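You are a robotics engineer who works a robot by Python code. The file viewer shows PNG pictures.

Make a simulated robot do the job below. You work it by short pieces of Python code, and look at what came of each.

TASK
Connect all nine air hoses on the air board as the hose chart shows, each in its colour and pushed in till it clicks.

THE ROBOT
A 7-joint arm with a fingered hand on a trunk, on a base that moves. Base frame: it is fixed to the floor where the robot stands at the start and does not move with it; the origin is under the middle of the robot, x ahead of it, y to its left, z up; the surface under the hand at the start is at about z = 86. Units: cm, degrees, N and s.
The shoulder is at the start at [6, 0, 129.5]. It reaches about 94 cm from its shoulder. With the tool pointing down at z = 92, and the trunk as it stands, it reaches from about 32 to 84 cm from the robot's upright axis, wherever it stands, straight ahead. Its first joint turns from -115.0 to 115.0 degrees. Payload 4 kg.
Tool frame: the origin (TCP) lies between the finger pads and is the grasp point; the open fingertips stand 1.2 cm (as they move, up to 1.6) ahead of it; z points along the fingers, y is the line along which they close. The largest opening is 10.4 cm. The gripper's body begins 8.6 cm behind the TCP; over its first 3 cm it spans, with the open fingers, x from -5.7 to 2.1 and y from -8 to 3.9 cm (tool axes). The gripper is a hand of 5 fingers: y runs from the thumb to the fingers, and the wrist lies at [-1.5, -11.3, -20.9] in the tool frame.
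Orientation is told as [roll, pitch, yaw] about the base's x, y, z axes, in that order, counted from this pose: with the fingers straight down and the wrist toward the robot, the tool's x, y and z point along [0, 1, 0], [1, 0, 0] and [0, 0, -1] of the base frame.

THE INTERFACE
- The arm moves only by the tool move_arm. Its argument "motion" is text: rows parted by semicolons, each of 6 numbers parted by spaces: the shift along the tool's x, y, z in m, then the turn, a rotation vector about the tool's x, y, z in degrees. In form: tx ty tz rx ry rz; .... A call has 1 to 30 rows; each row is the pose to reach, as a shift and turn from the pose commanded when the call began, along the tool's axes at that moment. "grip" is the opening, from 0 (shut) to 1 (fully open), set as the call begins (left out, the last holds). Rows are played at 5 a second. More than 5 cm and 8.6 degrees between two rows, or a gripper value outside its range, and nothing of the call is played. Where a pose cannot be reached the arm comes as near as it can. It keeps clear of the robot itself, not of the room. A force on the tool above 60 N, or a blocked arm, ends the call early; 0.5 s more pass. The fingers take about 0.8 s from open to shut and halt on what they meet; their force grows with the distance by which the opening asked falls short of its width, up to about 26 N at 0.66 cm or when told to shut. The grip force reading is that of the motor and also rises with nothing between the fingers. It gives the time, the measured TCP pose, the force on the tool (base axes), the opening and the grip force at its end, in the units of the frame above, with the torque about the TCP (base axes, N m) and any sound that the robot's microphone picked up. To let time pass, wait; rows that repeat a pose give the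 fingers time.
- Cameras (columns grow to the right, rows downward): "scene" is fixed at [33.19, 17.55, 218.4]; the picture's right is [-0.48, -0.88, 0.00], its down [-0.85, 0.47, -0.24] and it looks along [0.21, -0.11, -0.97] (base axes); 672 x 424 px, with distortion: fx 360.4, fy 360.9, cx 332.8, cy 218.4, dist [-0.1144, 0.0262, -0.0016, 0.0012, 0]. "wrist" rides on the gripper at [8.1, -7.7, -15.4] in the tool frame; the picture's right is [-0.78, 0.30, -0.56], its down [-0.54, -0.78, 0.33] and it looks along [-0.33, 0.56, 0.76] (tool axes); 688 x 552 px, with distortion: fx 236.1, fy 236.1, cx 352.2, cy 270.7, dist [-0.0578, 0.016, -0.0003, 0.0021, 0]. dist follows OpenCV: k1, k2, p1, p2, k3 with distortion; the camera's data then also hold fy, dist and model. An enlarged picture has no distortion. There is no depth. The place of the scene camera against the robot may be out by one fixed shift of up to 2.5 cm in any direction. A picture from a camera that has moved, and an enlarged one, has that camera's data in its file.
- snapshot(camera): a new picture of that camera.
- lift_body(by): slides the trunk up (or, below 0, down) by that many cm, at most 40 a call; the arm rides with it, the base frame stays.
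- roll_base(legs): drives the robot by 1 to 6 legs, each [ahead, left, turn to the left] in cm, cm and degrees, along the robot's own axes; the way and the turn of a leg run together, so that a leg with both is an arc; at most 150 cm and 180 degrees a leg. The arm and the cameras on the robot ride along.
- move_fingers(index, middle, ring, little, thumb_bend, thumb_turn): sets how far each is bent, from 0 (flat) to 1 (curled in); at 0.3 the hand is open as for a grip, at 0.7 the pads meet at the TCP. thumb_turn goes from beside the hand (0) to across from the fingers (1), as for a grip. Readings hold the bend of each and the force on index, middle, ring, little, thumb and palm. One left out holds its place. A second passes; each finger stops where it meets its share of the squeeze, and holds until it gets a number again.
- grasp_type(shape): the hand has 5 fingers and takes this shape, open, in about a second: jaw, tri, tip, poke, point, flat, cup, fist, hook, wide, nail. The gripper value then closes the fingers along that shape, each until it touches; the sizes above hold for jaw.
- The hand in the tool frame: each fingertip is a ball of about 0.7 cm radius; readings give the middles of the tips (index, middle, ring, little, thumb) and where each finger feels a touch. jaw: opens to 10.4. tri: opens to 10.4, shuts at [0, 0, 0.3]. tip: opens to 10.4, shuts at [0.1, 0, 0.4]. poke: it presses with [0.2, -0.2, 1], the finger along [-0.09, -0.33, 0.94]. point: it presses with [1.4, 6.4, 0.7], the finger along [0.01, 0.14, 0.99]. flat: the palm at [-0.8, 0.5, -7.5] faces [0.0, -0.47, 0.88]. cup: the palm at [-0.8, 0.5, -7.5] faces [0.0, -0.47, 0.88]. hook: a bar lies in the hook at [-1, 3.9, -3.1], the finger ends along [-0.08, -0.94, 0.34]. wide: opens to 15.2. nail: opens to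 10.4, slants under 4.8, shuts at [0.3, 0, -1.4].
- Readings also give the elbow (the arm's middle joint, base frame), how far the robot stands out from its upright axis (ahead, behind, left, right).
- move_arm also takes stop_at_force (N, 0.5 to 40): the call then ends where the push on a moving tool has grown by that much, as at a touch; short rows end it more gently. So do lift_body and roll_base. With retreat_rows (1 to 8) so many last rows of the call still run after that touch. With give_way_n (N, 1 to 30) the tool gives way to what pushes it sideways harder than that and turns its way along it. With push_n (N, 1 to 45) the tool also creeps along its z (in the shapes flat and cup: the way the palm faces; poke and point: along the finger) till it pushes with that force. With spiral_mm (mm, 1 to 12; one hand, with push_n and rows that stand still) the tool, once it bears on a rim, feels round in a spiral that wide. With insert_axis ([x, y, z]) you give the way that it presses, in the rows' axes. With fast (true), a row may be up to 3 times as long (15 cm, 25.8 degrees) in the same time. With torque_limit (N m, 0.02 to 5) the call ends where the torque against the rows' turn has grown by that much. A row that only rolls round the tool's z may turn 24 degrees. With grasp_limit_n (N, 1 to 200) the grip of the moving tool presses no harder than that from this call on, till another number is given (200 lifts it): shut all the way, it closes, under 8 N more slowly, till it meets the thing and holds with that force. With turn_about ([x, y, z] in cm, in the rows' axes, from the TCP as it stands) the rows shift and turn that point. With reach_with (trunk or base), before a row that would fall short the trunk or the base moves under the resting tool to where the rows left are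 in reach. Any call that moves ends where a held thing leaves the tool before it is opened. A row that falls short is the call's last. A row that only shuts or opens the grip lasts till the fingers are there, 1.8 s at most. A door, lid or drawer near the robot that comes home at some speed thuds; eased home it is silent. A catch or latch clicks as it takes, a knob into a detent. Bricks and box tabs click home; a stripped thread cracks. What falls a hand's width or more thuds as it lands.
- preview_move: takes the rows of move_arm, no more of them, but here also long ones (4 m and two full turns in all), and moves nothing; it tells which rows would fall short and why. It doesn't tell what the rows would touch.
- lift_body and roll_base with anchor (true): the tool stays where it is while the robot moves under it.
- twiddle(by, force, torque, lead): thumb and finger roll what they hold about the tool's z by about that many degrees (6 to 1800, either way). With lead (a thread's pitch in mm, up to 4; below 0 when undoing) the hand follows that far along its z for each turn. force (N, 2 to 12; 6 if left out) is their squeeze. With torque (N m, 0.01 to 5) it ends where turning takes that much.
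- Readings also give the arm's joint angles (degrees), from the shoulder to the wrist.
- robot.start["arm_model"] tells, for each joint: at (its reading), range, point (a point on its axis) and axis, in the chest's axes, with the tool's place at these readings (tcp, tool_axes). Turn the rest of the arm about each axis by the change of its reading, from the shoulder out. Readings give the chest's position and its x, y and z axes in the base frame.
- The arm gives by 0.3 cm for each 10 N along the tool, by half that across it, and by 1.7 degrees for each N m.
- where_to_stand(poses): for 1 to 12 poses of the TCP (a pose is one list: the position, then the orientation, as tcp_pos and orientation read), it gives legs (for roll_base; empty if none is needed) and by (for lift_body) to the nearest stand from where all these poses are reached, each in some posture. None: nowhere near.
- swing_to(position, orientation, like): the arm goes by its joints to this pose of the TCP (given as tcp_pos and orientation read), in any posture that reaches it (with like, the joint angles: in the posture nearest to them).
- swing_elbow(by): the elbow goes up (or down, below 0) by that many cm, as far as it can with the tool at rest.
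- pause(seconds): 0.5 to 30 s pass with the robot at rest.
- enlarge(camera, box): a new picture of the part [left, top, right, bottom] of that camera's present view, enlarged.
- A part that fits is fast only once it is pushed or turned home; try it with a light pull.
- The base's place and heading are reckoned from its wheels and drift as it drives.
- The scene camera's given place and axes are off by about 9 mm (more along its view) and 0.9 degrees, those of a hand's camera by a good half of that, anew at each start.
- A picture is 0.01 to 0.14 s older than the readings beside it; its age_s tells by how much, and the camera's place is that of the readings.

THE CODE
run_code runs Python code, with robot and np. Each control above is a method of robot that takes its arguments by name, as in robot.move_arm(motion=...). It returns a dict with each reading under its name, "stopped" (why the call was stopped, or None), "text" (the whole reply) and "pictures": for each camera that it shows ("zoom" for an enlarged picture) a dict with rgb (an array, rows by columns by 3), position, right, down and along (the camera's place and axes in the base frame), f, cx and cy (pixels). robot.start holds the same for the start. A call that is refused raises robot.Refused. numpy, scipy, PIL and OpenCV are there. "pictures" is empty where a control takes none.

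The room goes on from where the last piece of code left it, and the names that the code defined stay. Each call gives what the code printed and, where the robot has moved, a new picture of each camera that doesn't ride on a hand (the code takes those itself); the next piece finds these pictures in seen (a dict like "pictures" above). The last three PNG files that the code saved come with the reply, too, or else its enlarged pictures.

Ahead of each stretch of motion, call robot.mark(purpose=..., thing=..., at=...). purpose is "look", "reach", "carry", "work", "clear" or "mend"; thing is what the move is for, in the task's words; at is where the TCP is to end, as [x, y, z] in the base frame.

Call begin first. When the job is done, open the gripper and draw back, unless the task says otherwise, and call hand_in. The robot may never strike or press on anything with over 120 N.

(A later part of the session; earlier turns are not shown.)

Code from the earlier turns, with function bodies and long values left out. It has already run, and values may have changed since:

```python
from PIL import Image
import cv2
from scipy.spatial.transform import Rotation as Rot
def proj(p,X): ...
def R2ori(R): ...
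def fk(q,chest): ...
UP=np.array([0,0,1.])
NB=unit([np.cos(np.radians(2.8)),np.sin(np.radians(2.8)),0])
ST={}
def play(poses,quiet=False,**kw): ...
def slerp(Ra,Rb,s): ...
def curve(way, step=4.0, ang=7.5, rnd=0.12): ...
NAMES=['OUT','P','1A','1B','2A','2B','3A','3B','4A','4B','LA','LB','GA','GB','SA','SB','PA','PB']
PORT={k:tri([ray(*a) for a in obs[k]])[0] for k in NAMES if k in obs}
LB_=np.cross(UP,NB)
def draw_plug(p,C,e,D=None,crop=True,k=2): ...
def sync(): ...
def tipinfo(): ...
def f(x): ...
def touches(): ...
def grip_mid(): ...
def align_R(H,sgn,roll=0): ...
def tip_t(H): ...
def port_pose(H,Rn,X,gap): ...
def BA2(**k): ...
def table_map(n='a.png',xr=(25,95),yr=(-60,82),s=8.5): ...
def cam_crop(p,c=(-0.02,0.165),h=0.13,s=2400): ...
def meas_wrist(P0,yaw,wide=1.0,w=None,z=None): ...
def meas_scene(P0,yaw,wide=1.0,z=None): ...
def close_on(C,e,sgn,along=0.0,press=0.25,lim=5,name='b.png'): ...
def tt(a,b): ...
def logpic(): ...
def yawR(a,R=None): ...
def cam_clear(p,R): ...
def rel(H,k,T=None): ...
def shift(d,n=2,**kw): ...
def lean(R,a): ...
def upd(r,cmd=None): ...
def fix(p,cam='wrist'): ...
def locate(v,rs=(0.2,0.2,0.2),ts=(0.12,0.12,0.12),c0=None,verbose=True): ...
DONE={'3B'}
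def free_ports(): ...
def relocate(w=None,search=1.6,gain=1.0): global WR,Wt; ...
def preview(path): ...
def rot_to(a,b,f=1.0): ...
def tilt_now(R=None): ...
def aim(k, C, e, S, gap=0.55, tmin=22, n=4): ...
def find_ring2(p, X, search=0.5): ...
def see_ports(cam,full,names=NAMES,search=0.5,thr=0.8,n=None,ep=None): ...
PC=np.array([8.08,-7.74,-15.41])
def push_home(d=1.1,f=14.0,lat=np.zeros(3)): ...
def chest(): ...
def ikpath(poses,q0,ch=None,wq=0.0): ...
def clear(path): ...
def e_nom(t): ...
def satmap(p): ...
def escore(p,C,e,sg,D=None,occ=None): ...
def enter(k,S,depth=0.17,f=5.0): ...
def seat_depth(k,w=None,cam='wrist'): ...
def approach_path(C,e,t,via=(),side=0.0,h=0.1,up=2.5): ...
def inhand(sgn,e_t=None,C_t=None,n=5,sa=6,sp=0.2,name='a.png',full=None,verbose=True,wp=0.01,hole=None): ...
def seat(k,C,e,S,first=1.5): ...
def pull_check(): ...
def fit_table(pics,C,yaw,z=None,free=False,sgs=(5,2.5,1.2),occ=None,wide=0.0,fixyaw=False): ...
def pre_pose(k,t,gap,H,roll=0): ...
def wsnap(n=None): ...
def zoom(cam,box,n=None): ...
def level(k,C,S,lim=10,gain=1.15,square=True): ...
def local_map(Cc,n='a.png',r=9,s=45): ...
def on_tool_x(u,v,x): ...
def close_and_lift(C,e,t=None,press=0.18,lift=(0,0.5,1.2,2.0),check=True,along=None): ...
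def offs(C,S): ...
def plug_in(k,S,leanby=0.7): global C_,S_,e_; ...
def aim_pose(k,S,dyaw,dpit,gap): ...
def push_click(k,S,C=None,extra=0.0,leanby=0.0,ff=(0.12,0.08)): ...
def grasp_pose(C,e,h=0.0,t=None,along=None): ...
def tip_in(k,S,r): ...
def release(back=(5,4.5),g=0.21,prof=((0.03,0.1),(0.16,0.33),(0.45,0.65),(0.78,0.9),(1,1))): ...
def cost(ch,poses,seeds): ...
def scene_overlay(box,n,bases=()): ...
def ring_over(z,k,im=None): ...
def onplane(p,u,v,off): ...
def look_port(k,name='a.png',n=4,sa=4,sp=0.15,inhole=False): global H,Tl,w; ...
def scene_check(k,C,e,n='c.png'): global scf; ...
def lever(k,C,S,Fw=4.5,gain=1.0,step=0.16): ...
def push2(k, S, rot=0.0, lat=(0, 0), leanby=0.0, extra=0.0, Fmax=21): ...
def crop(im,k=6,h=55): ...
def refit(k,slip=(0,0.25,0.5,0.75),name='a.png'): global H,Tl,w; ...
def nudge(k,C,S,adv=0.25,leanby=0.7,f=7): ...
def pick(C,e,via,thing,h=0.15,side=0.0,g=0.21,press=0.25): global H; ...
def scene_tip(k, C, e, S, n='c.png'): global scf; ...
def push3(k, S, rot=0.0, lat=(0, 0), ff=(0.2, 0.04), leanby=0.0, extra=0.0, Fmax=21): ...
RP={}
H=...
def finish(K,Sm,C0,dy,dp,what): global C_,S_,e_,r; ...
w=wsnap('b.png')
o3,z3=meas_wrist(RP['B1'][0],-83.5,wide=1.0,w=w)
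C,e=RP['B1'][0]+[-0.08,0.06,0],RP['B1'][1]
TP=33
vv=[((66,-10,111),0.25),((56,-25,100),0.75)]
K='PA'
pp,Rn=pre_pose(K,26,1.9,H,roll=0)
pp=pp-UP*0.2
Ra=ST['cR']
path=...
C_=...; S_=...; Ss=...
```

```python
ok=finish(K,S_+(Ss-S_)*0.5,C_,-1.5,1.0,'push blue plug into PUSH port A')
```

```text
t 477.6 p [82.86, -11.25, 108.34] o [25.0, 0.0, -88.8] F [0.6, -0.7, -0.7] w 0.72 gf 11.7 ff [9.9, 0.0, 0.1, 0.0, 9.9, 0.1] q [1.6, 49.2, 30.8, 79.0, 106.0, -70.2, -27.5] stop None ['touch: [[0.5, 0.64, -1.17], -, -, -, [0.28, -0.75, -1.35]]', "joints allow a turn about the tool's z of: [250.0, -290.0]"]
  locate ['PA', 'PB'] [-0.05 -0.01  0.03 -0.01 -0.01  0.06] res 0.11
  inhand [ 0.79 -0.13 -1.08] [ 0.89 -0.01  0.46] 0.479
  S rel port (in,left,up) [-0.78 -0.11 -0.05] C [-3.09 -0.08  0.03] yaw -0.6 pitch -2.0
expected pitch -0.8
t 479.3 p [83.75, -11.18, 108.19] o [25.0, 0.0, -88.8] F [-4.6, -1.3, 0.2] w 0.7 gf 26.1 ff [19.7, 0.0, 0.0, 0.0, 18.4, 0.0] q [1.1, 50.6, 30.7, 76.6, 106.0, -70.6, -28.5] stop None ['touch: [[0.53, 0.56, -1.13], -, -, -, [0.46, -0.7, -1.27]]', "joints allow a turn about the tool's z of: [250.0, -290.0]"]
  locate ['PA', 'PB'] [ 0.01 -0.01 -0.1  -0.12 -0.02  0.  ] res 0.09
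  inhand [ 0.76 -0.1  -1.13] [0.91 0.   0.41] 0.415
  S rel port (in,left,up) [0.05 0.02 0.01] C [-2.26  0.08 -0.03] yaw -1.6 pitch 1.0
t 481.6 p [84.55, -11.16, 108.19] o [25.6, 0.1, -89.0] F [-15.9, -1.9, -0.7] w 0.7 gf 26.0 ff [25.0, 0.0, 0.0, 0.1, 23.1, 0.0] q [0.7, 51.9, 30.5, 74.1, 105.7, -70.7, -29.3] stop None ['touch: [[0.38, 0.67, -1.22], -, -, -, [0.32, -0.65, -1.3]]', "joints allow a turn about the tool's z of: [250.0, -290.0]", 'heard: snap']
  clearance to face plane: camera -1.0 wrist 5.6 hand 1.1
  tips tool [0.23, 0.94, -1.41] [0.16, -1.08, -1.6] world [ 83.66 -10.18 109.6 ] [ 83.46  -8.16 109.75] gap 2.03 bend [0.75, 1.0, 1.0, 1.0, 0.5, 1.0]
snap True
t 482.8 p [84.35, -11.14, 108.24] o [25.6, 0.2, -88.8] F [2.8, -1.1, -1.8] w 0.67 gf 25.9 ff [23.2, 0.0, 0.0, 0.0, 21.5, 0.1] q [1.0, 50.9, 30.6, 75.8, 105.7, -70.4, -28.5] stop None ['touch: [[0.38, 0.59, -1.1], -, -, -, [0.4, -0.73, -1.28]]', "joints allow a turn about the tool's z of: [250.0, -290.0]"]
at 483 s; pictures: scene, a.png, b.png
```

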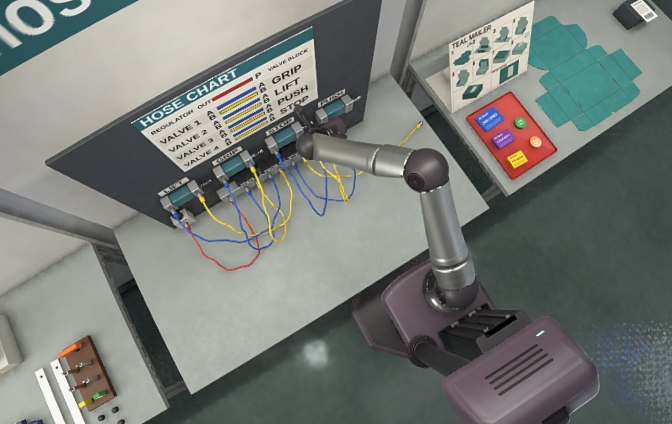

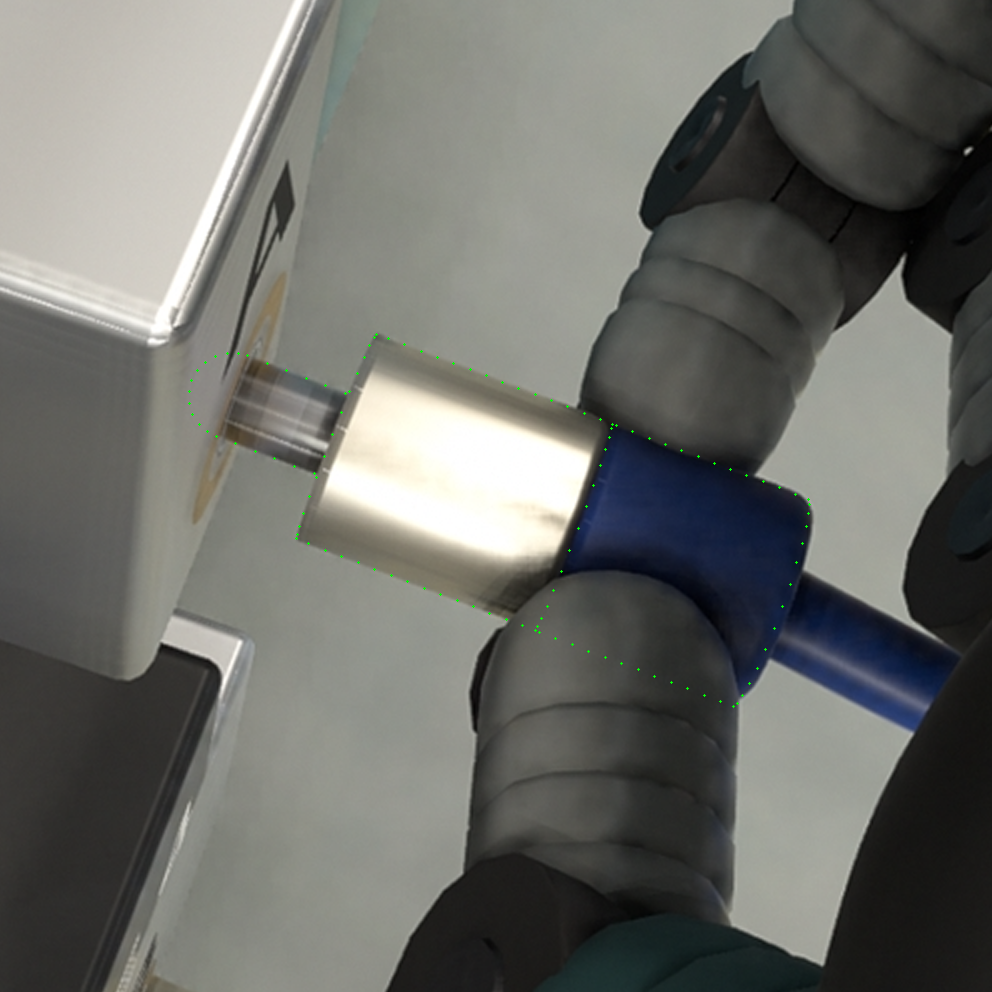

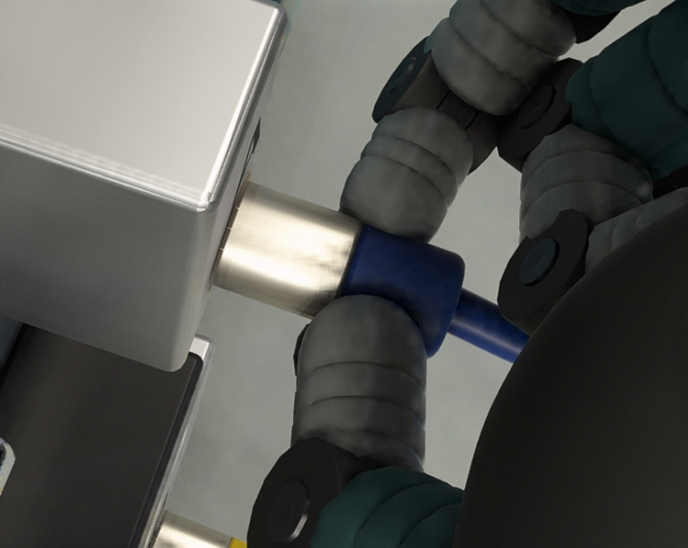

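```python
DONE.add(K)
robot.mark(purpose='clear',thing='blue plug in PUSH port A',at=[float(a) for a in ST['p']-NB*7+UP*4])
r=release(back=(7,4.0),prof=((0.03,0.1),(0.13,0.33),(0.36,0.65),(0.62,0.88),(0.85,0.98),(1,1))); scf=table_map(n='a.png',xr=(30,115),yr=(-95,5),s=10)
o,z_=meas_scene(RP['Y1'][0],-70.5,1.0); print(o); w=wsnap('b.png')
C,e=o[0]+[-0.08,0.1,0],o[1]
for TP,ROLL in ((33,0),(30,0),(30,4)):
    vv=[((72,-22,111),0.15),((73,-39,101),0.7)]
    path=approach_path(C,e,TP,via=vv,h=0.15); print(TP,ROLL); preview(path); clear(path)
    for (p,R),(q,er) in list(zip(path,ikpath(path,ST['r']['joint angles'])))[::-3][::-1]:
        pts=fk(q,chest())[2]; print('  ',p,np.round(q),round(er,2),'elbow',np.round(pts[3]),'wrist',np.round(p+R@[-1.5,-11.3,-20.9],1),'cam',np.round(p+R@PC,1))
```

```text
t 485.6 p [77.15, -11.46, 112.18] o [25.7, 0.2, -88.8] F [-0.3, 0.3, -0.3] w 2.19 gf 0.0 ff [0.0, 0.0, 0.0, 0.1, 0.0, 0.0] q [4.2, 38.6, 33.5, 91.2, 108.8, -70.3, -24.4] stop None ["joints allow a turn about the tool's z of: [250.0, -310.0]"]
(array([ 77.38, -47.37,  86.7 ]), array([ 0.33, -0.94,  0.  ]), np.float64(-70.50654438806106), np.float64(0.559529152096288))
33 0
15 ['every row is in reach']
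  clearance to face plane: camera 0.4 wrist -3.0 hand 5.3
   [ 73.58 -17.71 111.44] [ 11.  34.  31.  99. 109. -66. -20.] 0.0 elbow [ 40. -18. 151.] wrist [ 64.1  -5.3 129.4] cam [ 74.8 -10.  128.9]
   [ 72.35 -27.88 107.54] [ 16.  40.  24.  97. 109. -67. -11.] 0.0 elbow [ 42. -21. 149.] wrist [ 66.6 -12.8 125.1] cam [ 75.4 -20.4 124.9]
   [ 72.95 -37.37 101.88] [ 18.  54.  18.  82. 113. -73.  -4.] 0.0 elbow [ 47. -24. 143.] wrist [ 72.8 -20.8 118.9] cam [ 78.1 -31.1 119.2]
   [ 75.81 -44.45  93.22] [ 20.  75.  15.  53. 118. -80.  -3.] 0.0 elbow [ 52. -26. 131.] wrist [ 80.2 -28.2 110. ] cam [ 82.2 -39.6 110.6]
   [ 77.22 -47.47  85.76] [ 18.  95.  15.  24. 120. -87.  -7.] 0.0 elbow [ 53. -26. 119.] wrist [ 83.7 -31.8 102.5] cam [ 84.  -43.4 103.2]
30 0
15 ['every row is in reach']
  clearance to face plane: camera 0.1 wrist -3.3 hand 5.2
   [ 73.58 -17.71 111.44] [ 11.  34.  31.  99. 109. -66. -21.] 0.0 elbow [ 40. -19. 151.] wrist [ 64.2  -5.4 129.5] cam [ 74.9 -10.  128.9]
   [ 72.35 -27.93 107.51] [ 16.  40.  24.  96. 110. -68. -13.] 0.0 elbow [ 42. -21. 149.] wrist [ 66.9 -13.1 125.3] cam [ 75.6 -20.7 124.9]
   [ 72.94 -37.35 101.89] [ 19.  54.  19.  81. 115. -73.  -6.] 0.0 elbow [ 47. -24. 143.] wrist [ 73.1 -21.2 119.4] cam [ 78.4 -31.6 119.3]
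   [ 75.79 -44.4   93.2 ] [ 20.  75.  16.  52. 119. -81.  -6.] 0.0 elbow [ 52. -26. 131.] wrist [ 80.5 -28.8 110.6] cam [ 82.5 -40.3 110.6]
   [ 77.19 -47.41  85.74] [ 19.  95.  16.  22. 121. -88. -11.] 0.0 elbow [ 53. -26. 119.] wrist [ 83.9 -32.6 103.1] cam [ 84.3 -44.2 103.2]
30 4
15 ['every row is in reach']
  clearance to face plane: camera 1.3 wrist -2.2 hand 5.4
   [ 73.58 -17.71 111.44] [ 12.  34.  31.  99. 109. -66. -21.] 0.0 elbow [ 40. -19. 151.] wrist [ 64.1  -5.5 129.6] cam [ 74.8 -10.1 128.9]
   [ 72.35 -27.88 107.54] [ 17.  40.  25.  97. 110. -66. -12.] 0.0 elbow [ 42. -21. 149.] wrist [ 66.5 -13.4 125.5] cam [ 75.3 -21.  125.1]
   [ 72.95 -37.37 101.88] [ 20.  53.  19.  83. 115. -71.  -5.] 0.0 elbow [ 46. -24. 143.] wrist [ 72.4 -21.7 119.8] cam [ 77.7 -32.1 119.6]
   [ 75.86 -44.38  93.19] [ 22.  73.  16.  55. 120. -77.  -3.] 0.0 elbow [ 52. -27. 132.] wrist [ 79.6 -29.3 111.2] cam [ 81.5 -40.7 111.1]
   [ 77.28 -47.38  85.73] [ 21.  91.  16.  30. 122. -83.  -6.] 0.0 elbow [ 53. -27. 121.] wrist [ 82.8 -32.9 103.8] cam [ 83.2 -44.6 103.7]
at 486 s; pictures: scene, a.png, b.png
```

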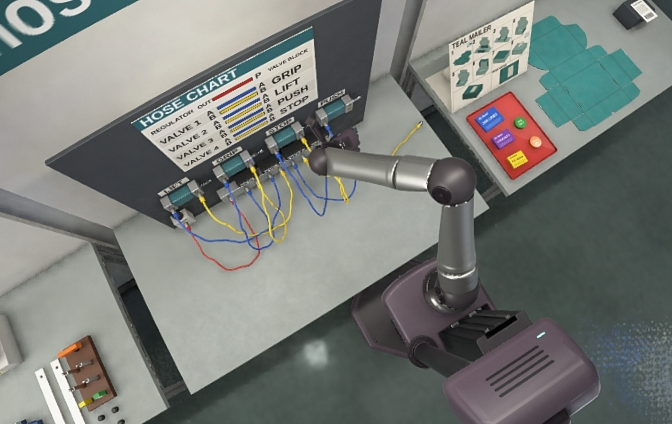

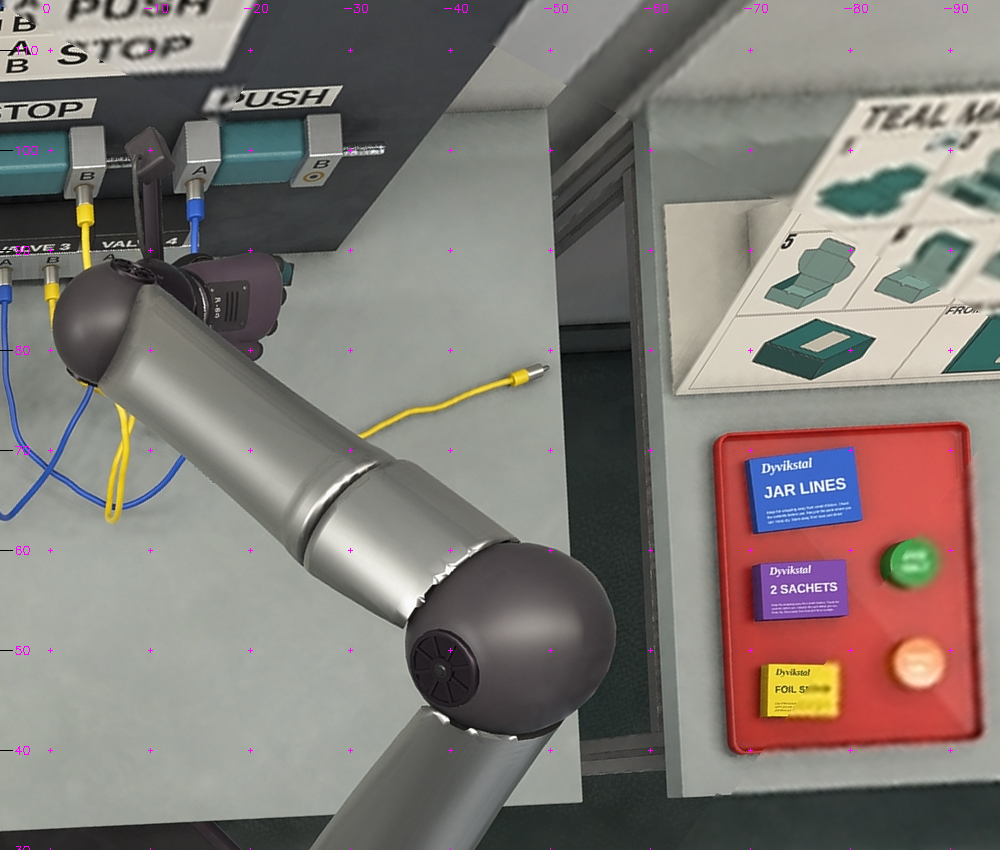

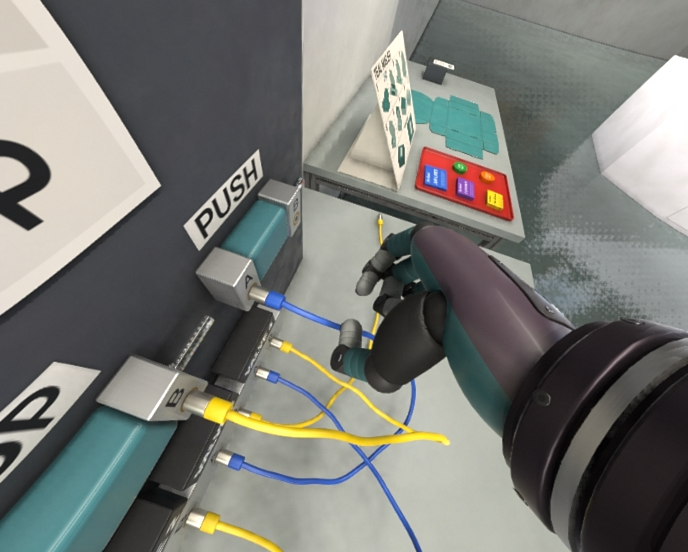

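```python
TP=31; ROLL=3
pick(C,e,[((72,-22,111),0.15),((73,-39,101),0.7)],'free end of the yellow hose from valve 3 port B',press=0.22)
```

```text
15 ['every row is in reach']
t 490.0 p [77.64, -49.39, 85.81] o [31.1, 3.0, -161.1] F [0.8, -0.1, 0.0] w 2.19 gf 0.1 ff [0.0, 0.0, 0.0, 0.0, 0.0, 0.0] q [20.0, 91.8, 16.2, 28.9, 121.0, -83.7, -6.1] stop None ["joints allow a turn about the tool's z of: [190.0, -190.0]"]
err 0.13959820750144725
  seen [ 77.36 -47.27  86.7 ] -70.4 0.61 expected [ 77.3  -47.27  86.7 ] -70.5
t 491.9 p [77.55, -49.34, 85.43] o [30.8, 3.1, -161.0] F [-0.6, 0.7, 1.9] w 0.84 gf 6.1 ff [7.0, 0.0, 0.0, 0.1, 6.3, 0.0] q [20.3, 92.0, 16.4, 28.9, 121.0, -83.3, -6.2] stop None ['mean force: [-0.53, 0.64, 2.68]', 'touch: [[0.36, 0.75, -1.31], -, -, -, [0.19, -0.87, -1.39]]', "joints allow a turn about the tool's z of: [190.0, -360.0]"]
  tips tool [0.37, 0.92, -1.41] [0.29, -1.42, -1.44] world [ 76.21 -47.38  86.78] [ 78.38 -46.52  86.89] gap 2.34 bend [0.75, 0.99, 1.0, 1.0, 0.5, 1.0]
t 492.7 p [77.54, -49.33, 85.45] o [30.8, 3.1, -161.0] F [-1.0, 1.2, 3.5] w 0.65 gf 25.7 ff [24.6, 0.0, 0.1, 0.0, 22.9, 0.0] q [20.3, 92.0, 16.4, 28.9, 121.0, -83.4, -6.2] stop None ['mean force: [-0.34, 0.71, 2.74]', 'touch: [[0.49, 0.6, -0.99], -, -, -, [0.48, -0.82, -1.09]]', "joints allow a turn about the tool's z of: [190.0, -360.0]"]
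  tips tool [0.38, 0.92, -1.27] [0.32, -1.3, -1.53] world [ 76.23 -47.44  86.68] [ 78.25 -46.53  87.  ] gap 2.24 bend [0.75, 1.0, 1.0, 1.0, 0.5, 1.0]
  C [ 77.21 -47.25  86.6 ] yaw -68.2 pitch -0.1 score 0.472 tool [ 0.65 -0.17 -1.06] [ 0.86 -0.04  0.52]
at 493 s; pictures: scene, c.png, a.png
```

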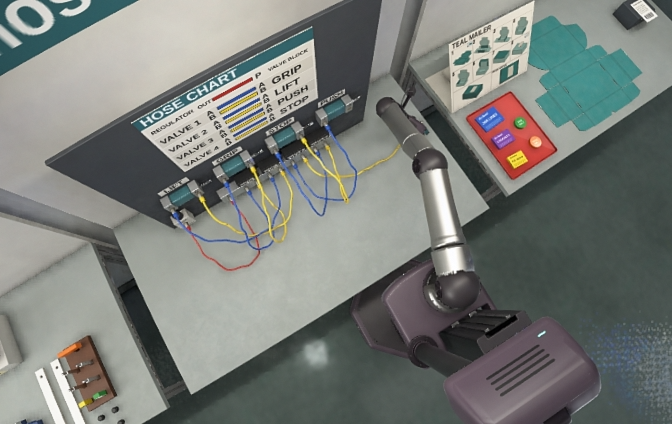

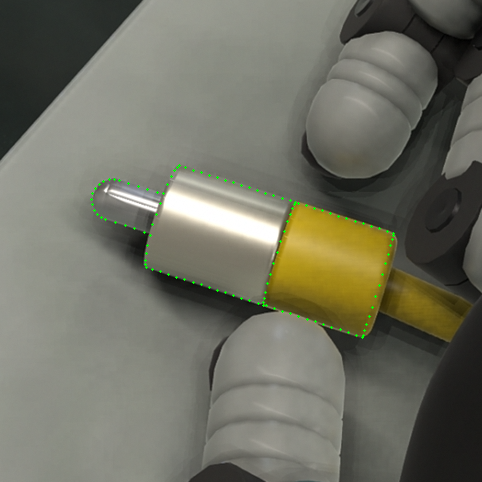

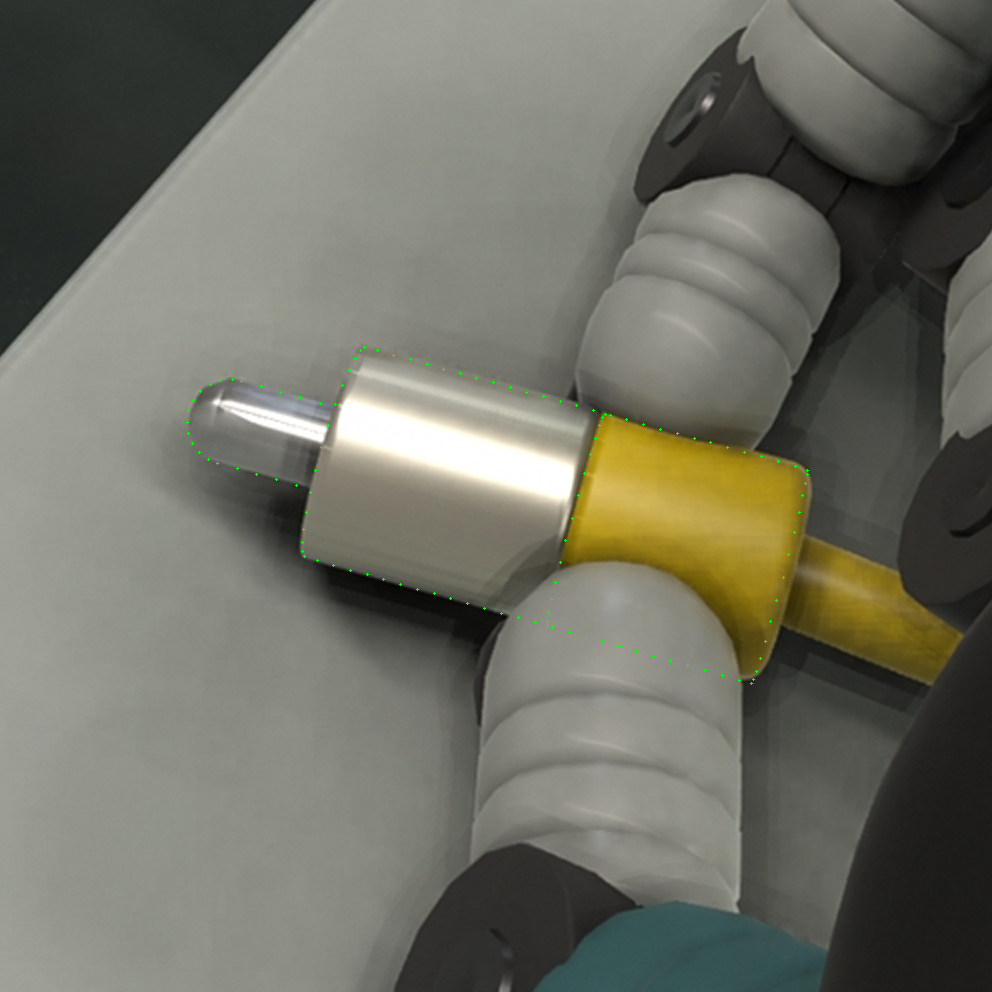

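```python
K='PB'; ROLL=0; H['e']=e_nom(31); H['C']=np.array([0.65,-0.17,-1.1])
pp,Rn=pre_pose(K,25,1.9,H,roll=0); pp=pp-UP*0.2; sync(); Ra=ST['cR']
path=curve([(ST['cp']+UP*3.2+[-0.9,0.7,0],slerp(Ra,Rn,0.05)),(np.array([73,-40,95.]),slerp(Ra,Rn,0.45)),(np.array([72,-28,104.]),slerp(Ra,Rn,0.88)),(pp-NB*5-LB_*0.8,Rn),(pp,Rn)],step=3.2,ang=7.0)
print(pp,R2ori(Rn)); print([np.round(q) for q,_ in ikpath(path,ST['r']['joint angles'])][::4]); print([np.round(p+R@[-1.5,-11.3,-20.9],1) for p,R in path][:8])
if preview(path) and clear(path[4:])>-1.5:
    robot.mark(purpose='carry',thing='yellow hose plug to PUSH port B',at=[float(a) for a in pp])
    r=play(path); C_,e_,S_=look_port(K,sa=10,n=8); tipinfo(); Cs,es,Ss=scene_tip(K,C_,e_,S_)
    Image.fromarray(w['rgb']).save('b.png')
```

```text
[ 81.7  -19.21 108.36] [ 25.     0.   -87.14]
[array([ 20.,  90.,  16.,  33., 121., -82.,  -5.]), array([ 22.,  66.,  16.,  74., 110., -66.,  -3.]), array([ 20.,  48.,  19.,  97.,  99., -57.,  -8.]), array([ 17.,  39.,  26., 101., 100., -55., -21.]), array([ 12.,  45.,  29.,  86., 104., -60., -32.])]
[array([ 82.4, -32.2, 103.9]), array([ 80.9, -31.1, 106.1]), array([ 78.7, -29.4, 107.8]), array([ 76.4, -27.7, 109.2]), array([ 73.9, -26.1, 110.7]), array([ 71.6, -24.7, 112.2]), array([ 69.7, -22.9, 113.9]), array([ 67.8, -20.9, 115.9])]
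17 ['every row is in reach']
  clearance to face plane: camera 1.8 wrist 6.4 hand 3.9
t 497.1 p [82.2, -21.26, 108.33] o [25.0, 0.0, -87.7] F [0.1, -0.5, 0.0] w 0.65 gf 11.9 ff [11.3, 0.1, 0.1, 0.0, 11.2, 0.0] q [11.1, 44.2, 26.8, 86.1, 105.1, -59.2, -32.1] stop None ['touch: [[0.4, 0.53, -1.21], -, -, -, [0.33, -0.77, -1.43]]', "joints allow a turn about the tool's z of: [260.0, -280.0]"]
  locate ['PB'] [ 0.   -0.   -0.01  0.01 -0.03  0.02] res 0.04
  inhand [ 0.74 -0.23 -1.12] [ 0.91 -0.01  0.42] 0.484
  S rel port (in,left,up) [-1.86  0.05  0.03] C [-4.17  0.02  0.02] yaw 0.5 pitch 0.1
  tips tool [0.47, 0.82, -1.31] [0.32, -1.3, -1.53] world [ 81.56 -20.05 109.66] [ 81.22 -17.94 109.79] gap 2.14 bend [0.75, 1.0, 1.0, 1.0, 0.5, 1.0]
  scene tip shift 0.10 [1 1 1 2 2 2 3 3 3 3 4 4 4 4 4 4 3 3 3 2 2]
at 497 s; pictures: scene, a.png, c.png, b.png
```

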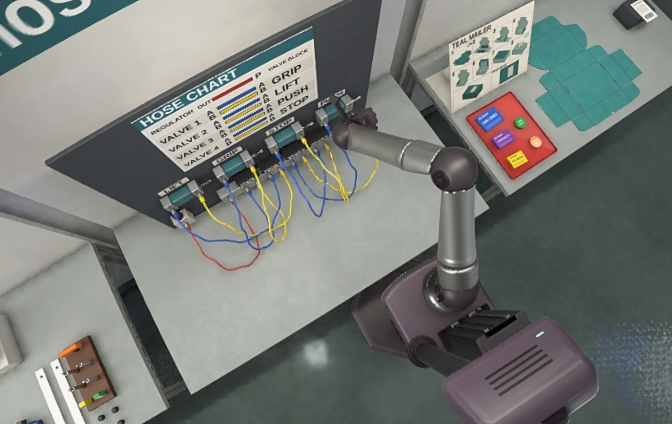

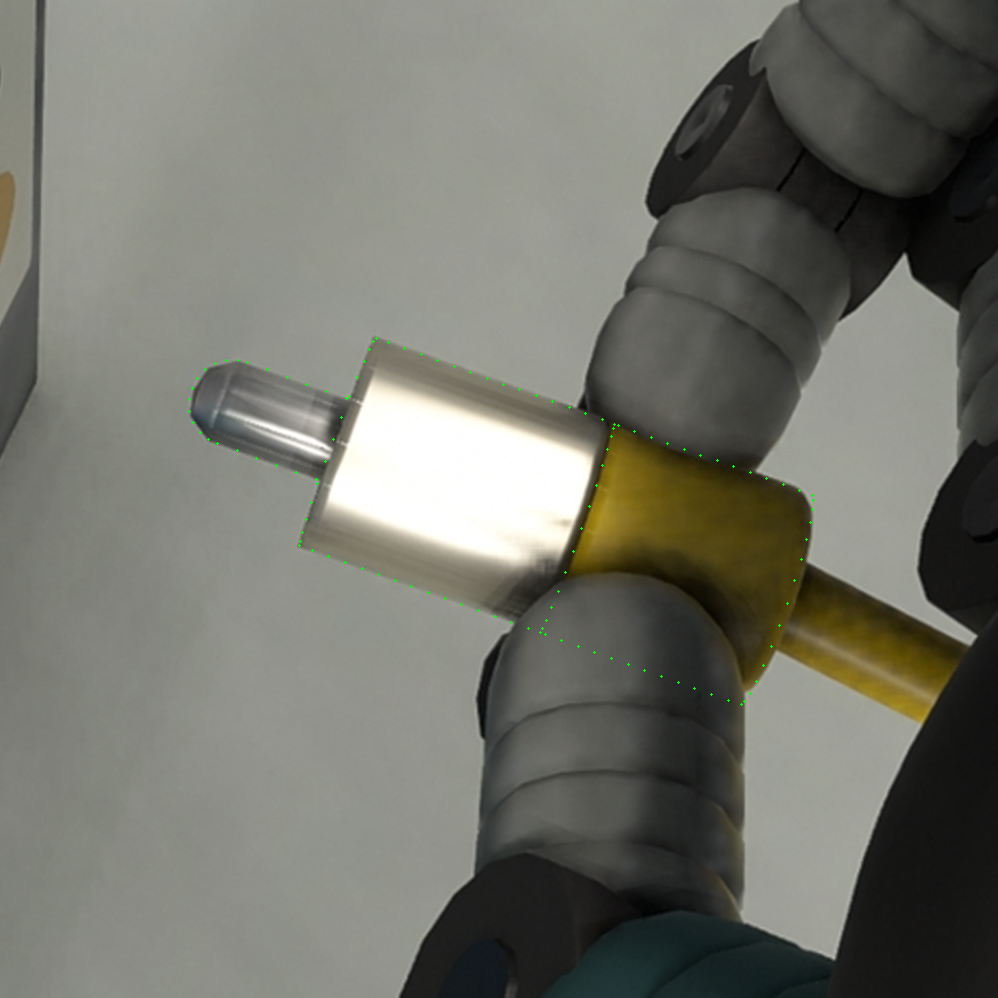

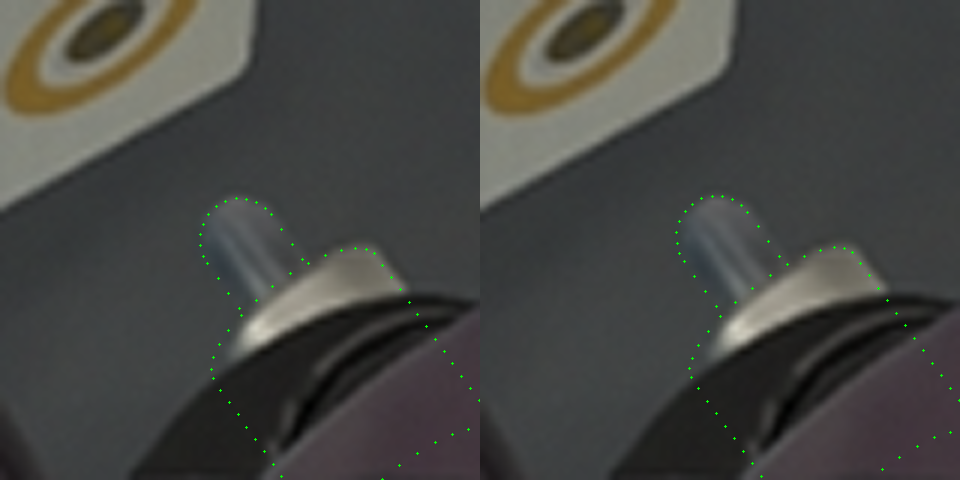

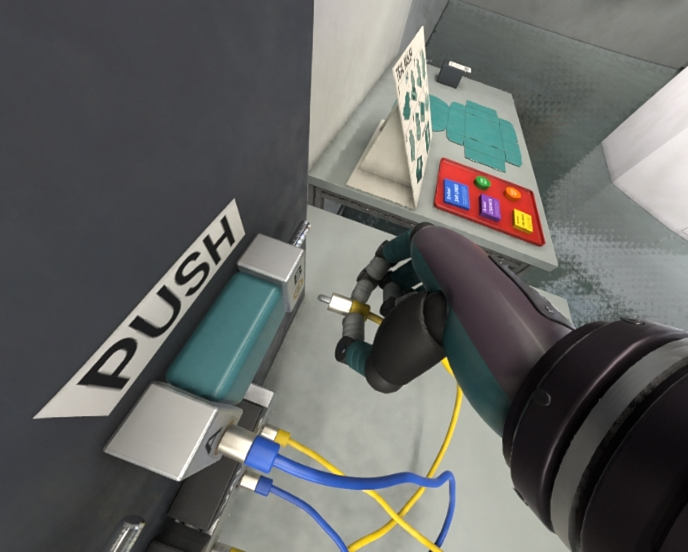

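```python
ok=finish(K,S_+(Ss-S_)*0.4,C_,-1.0,1.5,'push yellow plug into PUSH port B')
```

```text
t 498.2 p [83.26, -21.46, 108.21] o [23.8, -0.1, -88.6] F [-0.4, 1.0, -0.1] w 0.65 gf 12.2 ff [11.3, 0.0, 0.1, 0.1, 11.2, 0.1] q [10.6, 46.3, 27.0, 82.0, 106.6, -61.5, -35.0] stop None ['touch: [[0.43, 0.52, -1.13], -, -, -, [0.32, -0.85, -1.37]]', "joints allow a turn about the tool's z of: [260.0, -280.0]"]
  locate ['PB'] [ 0.01 -0.01 -0.01 -0.2  -0.09  0.01] res 0.12
  inhand [ 0.73 -0.23 -1.1 ] [ 0.91 -0.01  0.42] 0.486
  S rel port (in,left,up) [-0.79 -0.23 -0.2 ] C [-3.1  -0.21 -0.16] yaw -0.4 pitch -1.1
expected pitch -0.5
t 500.1 p [84.25, -21.14, 108.37] o [23.8, -0.1, -88.6] F [-1.0, -2.2, -1.0] w 0.64 gf 24.7 ff [21.3, 0.0, 0.0, 0.0, 20.5, 0.1] q [10.1, 47.3, 27.1, 79.6, 106.9, -62.2, -36.1] stop stopped in row 5: the force on the tool changed by as much as was asked; the commanded pose now lies on the row's line, as far along as the tool got ['touch: [[0.47, 0.52, -0.96], -, -, -, [0.35, -0.77, -1.24]]', "joints allow a turn about the tool's z of: [260.0, -280.0]", "stopped in row 5: the force on the tool changed by as much as was asked; the commanded pose now lies on the row's line, as far along as the tool got"]
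  (no ring seen; last correction kept)
  inhand [ 0.62 -0.16 -1.03] [ 0.9  -0.03  0.43] 0.374
  S rel port (in,left,up) [-0.07 -0.09  0.06] C [-2.38 -0.13  0.14] yaw 0.8 pitch -1.9
t 502.5 p [85.14, -21.08, 108.31] o [23.7, -0.2, -89.1] F [-17.0, -1.6, -1.5] w 0.68 gf 25.8 ff [25.2, 0.1, 0.0, 0.1, 22.9, 0.0] q [9.4, 49.4, 27.1, 76.2, 107.2, -63.3, -37.5] stop None ['touch: [[0.44, 0.5, -1.12], -, -, -, [0.26, -0.75, -1.21]]', "joints allow a turn about the tool's z of: [260.0, -270.0]", 'heard: snap']
  clearance to face plane: camera -1.7 wrist 4.9 hand 1.0
  tips tool [0.36, 0.98, -1.39] [0.16, -1.22, -1.62] world [ 84.35 -20.03 109.69] [ 84.02 -17.84 109.81] gap 2.22 bend [0.75, 1.0, 1.0, 1.0, 0.5, 1.0]
snap True
t 503.5 p [85.02, -21.02, 108.23] o [23.8, -0.1, -88.6] F [2.0, -2.0, -2.3] w 0.61 gf 26.1 ff [24.7, 0.1, 0.0, 0.1, 21.2, 0.0] q [9.7, 48.4, 27.2, 77.9, 107.0, -62.7, -36.8] stop None ['touch: [[0.52, 0.62, -1.01], -, -, -, [0.27, -0.71, -1.24]]', "joints allow a turn about the tool's z of: [260.0, -270.0]"]
at 503 s; pictures: scene, a.png, b.png
```

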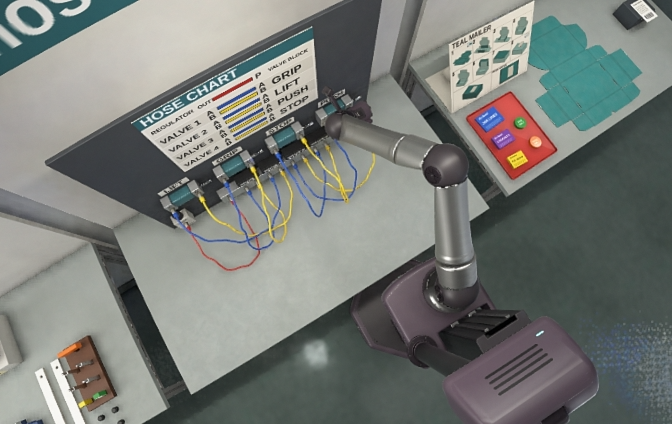

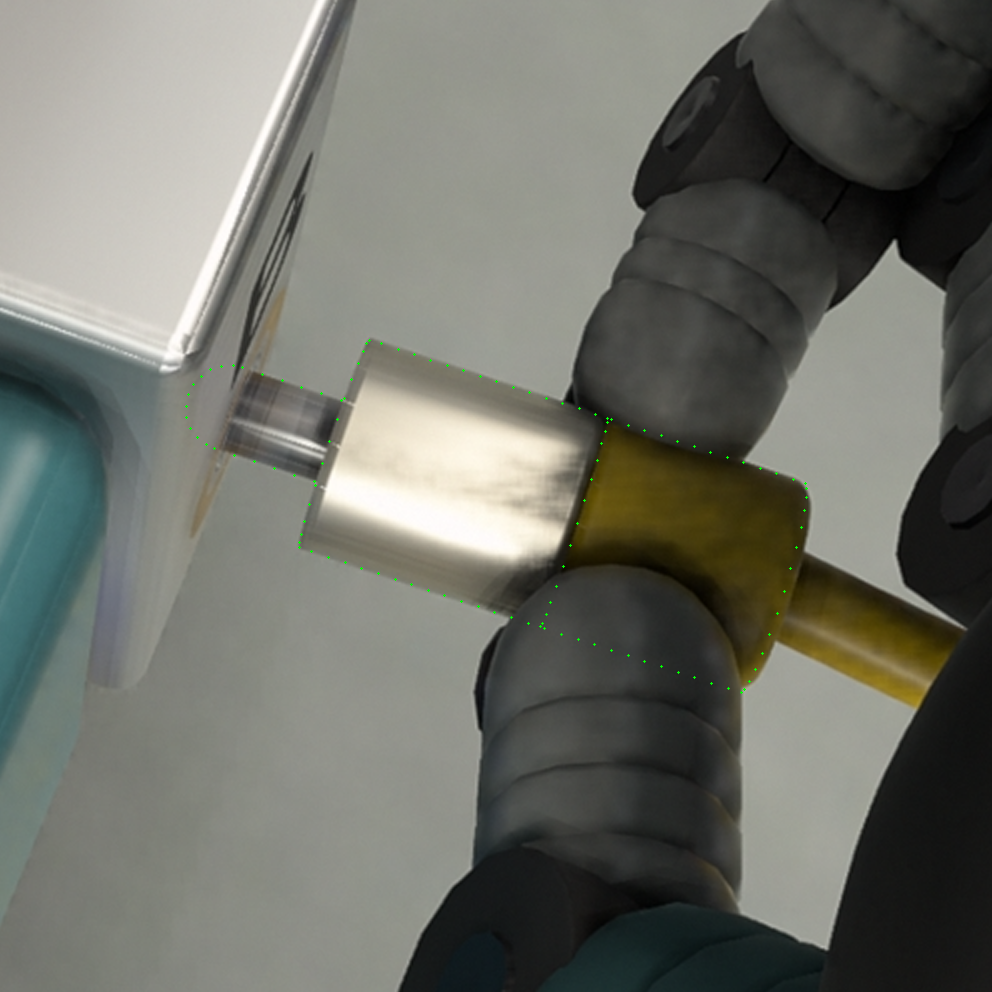

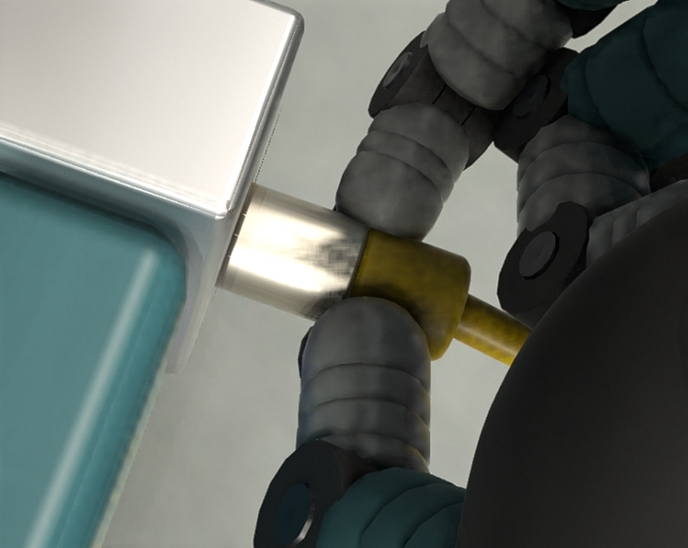

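```python
DONE.add(K); pend=np.array([58.,-36.,112.])
robot.mark(purpose='clear',thing='yellow plug in PUSH port B',at=[float(a) for a in pend])
r=release(back=(7,4.0),prof=((0.03,0.1),(0.13,0.33),(0.36,0.65),(0.66,0.88),(1,1)))
path=curve([(np.array([70.,-24.,113.]),ST['cR']),(pend,Rot.from_rotvec(UP*np.radians(15)).as_matrix()@ST['cR'])],step=4.0)
if preview(path): r=play(path,grip=1.0)
scf=table_map(n='a.png',xr=(50,110),yr=(-40,65),s=12)
ims=[]
for k in NAMES:
    im=seat_depth(k,cam='scene'); cv2.putText(im,k,(6,28),0,1.0,(255,0,255),2); ims.append(cv2.resize(im,(230,230)))
Image.fromarray(np.vstack([np.hstack(ims[i:i+6]) for i in(0,6,12)])).save('b.png')
```

```text
t 505.4 p [77.85, -21.29, 112.08] o [23.9, -0.2, -88.6] F [0.7, -0.2, 0.1] w 2.34 gf 0.1 ff [0.0, 0.0, 0.0, 0.0, 0.0, 0.1] q [13.6, 35.6, 29.4, 93.3, 109.2, -61.3, -33.7] stop None ["joints allow a turn about the tool's z of: [260.0, -290.0]"]
9 ['every row is in reach']
t 507.8 p [58.41, -37.56, 112.23] o [24.1, 0.1, -73.6] F [0.0, -0.1, -0.6] w 9.51 gf 0.0 ff [0.1, 0.1, 0.0, 0.0, 0.0, 0.0] q [44.6, 7.5, 17.5, 129.8, 94.0, -13.5, -46.0] stop None ["joints allow a turn about the tool's z of: [250.0, 0.0]"]
  OUT scene gap 0.09 side -0.06 score 0.45
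  P scene gap 0.07 side -0.14 score 0.46
  1A scene gap 0.12 side -0.04 score 0.53
  1B scene gap 0.06 side -0.04 score 0.48
  2A scene gap 0.07 side 0.02 score 0.52
  2B scene gap 0.09 side -0.01 score 0.52
  3A scene gap 0.05 side 0.03 score 0.51
  3B scene gap 0.09 side -0.03 score 0.52
  4A scene gap 0.11 side 0.01 score 0.51
  4B scene gap 0.06 side 0.11 score 0.48
  LA scene gap 0.13 side -0.04 score 0.58
  LB scene gap 0.14 side -0.04 score 0.59
  GA scene gap 0.01 side 0.05 score 0.54
  GB scene gap 0.02 side 0.08 score 0.62
  SA scene gap -0.03 side -0.01 score 0.60
  SB scene gap 0.02 side -0.02 score 0.65
  PA scene gap 0.02 side 0.06 score 0.56
  PB scene gap -0.01 side -0.02 score 0.59
at 520 s; pictures: scene, a.png, b.png
```

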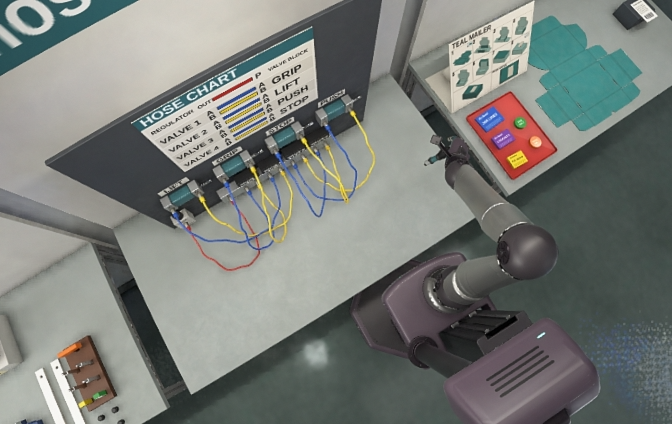

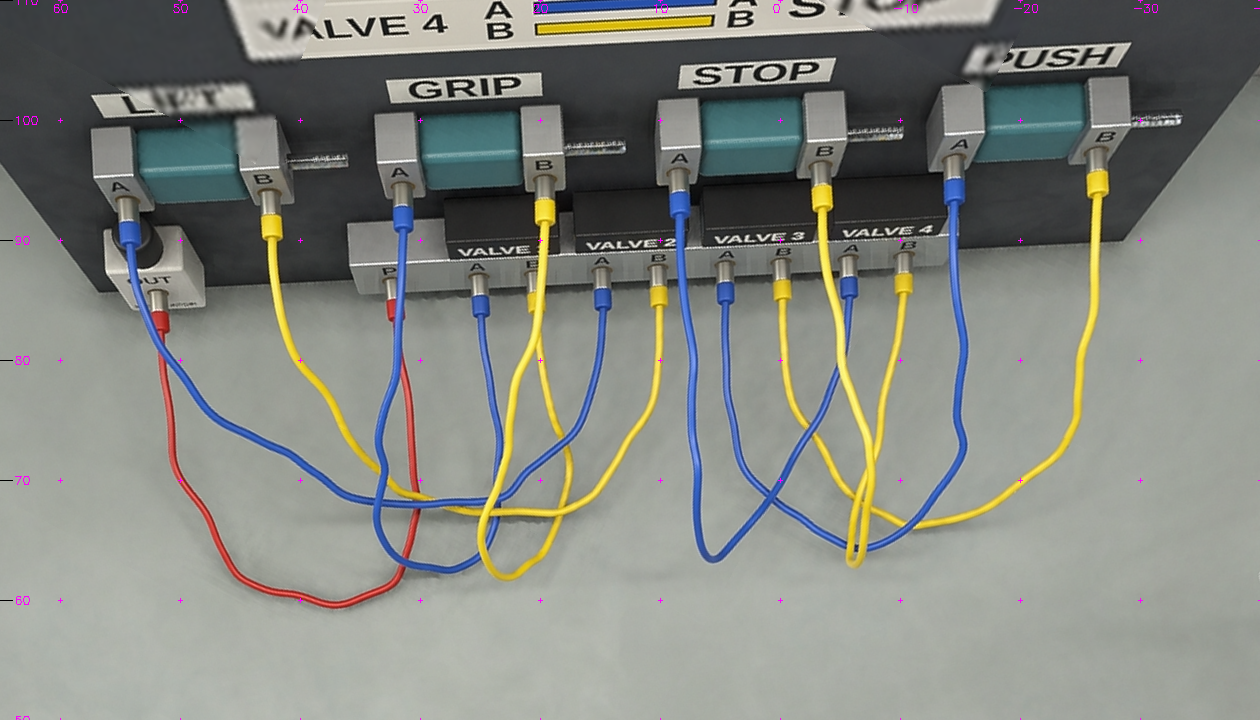

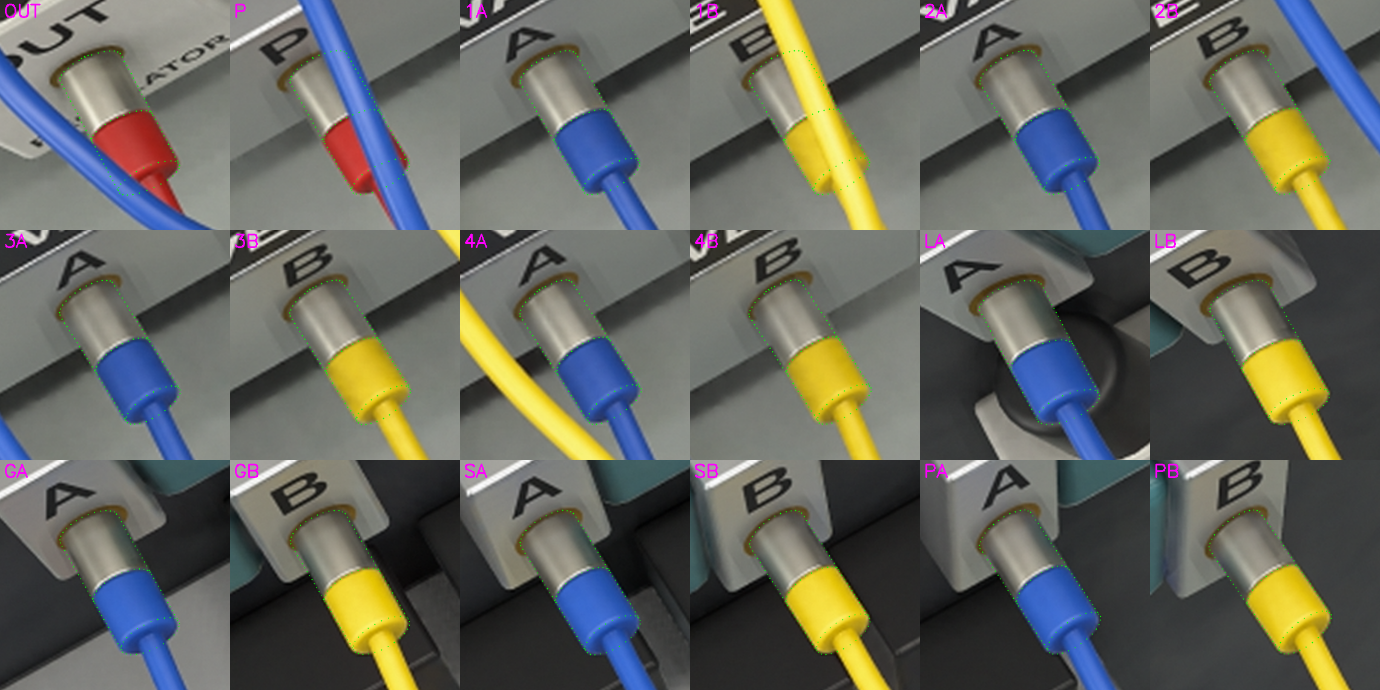

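```python
z=fix(zoom('scene',[128,22,322,156]),'scene')
X0=PORT['3B']+NB*3.15
im=np.zeros((520,1040,3),np.uint8); yy,zz=np.meshgrid(np.linspace(40,-12,1040),np.linspace(146,118,520))
P=X0+LB_*((yy-X0[1])/LB_[1])[...,None]+UP*(zz-X0[2])[...,None]; uv=proj(z,P.reshape(-1,3)).reshape(520,1040,2).astype(np.float32)
Image.fromarray(cv2.remap(z['rgb'],uv[...,0],uv[...,1],cv2.INTER_CUBIC)).save('a.png'); print(sorted(DONE),len(DONE))
```

```text
['1A', '1B', '2A', '2B', '3A', '3B', '4A', '4B', 'GA', 'GB', 'LA', 'LB', 'OUT', 'P', 'PA', 'PB', 'SA', 'SB'] 18
at 522 s; pictures: a.png
```

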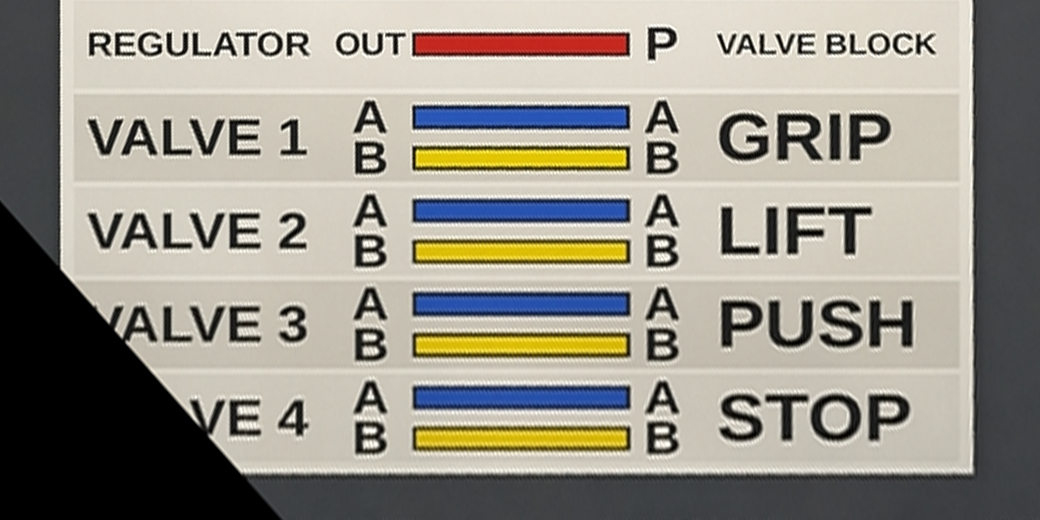

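Request:
hand_in()

```text
Handed in.
```

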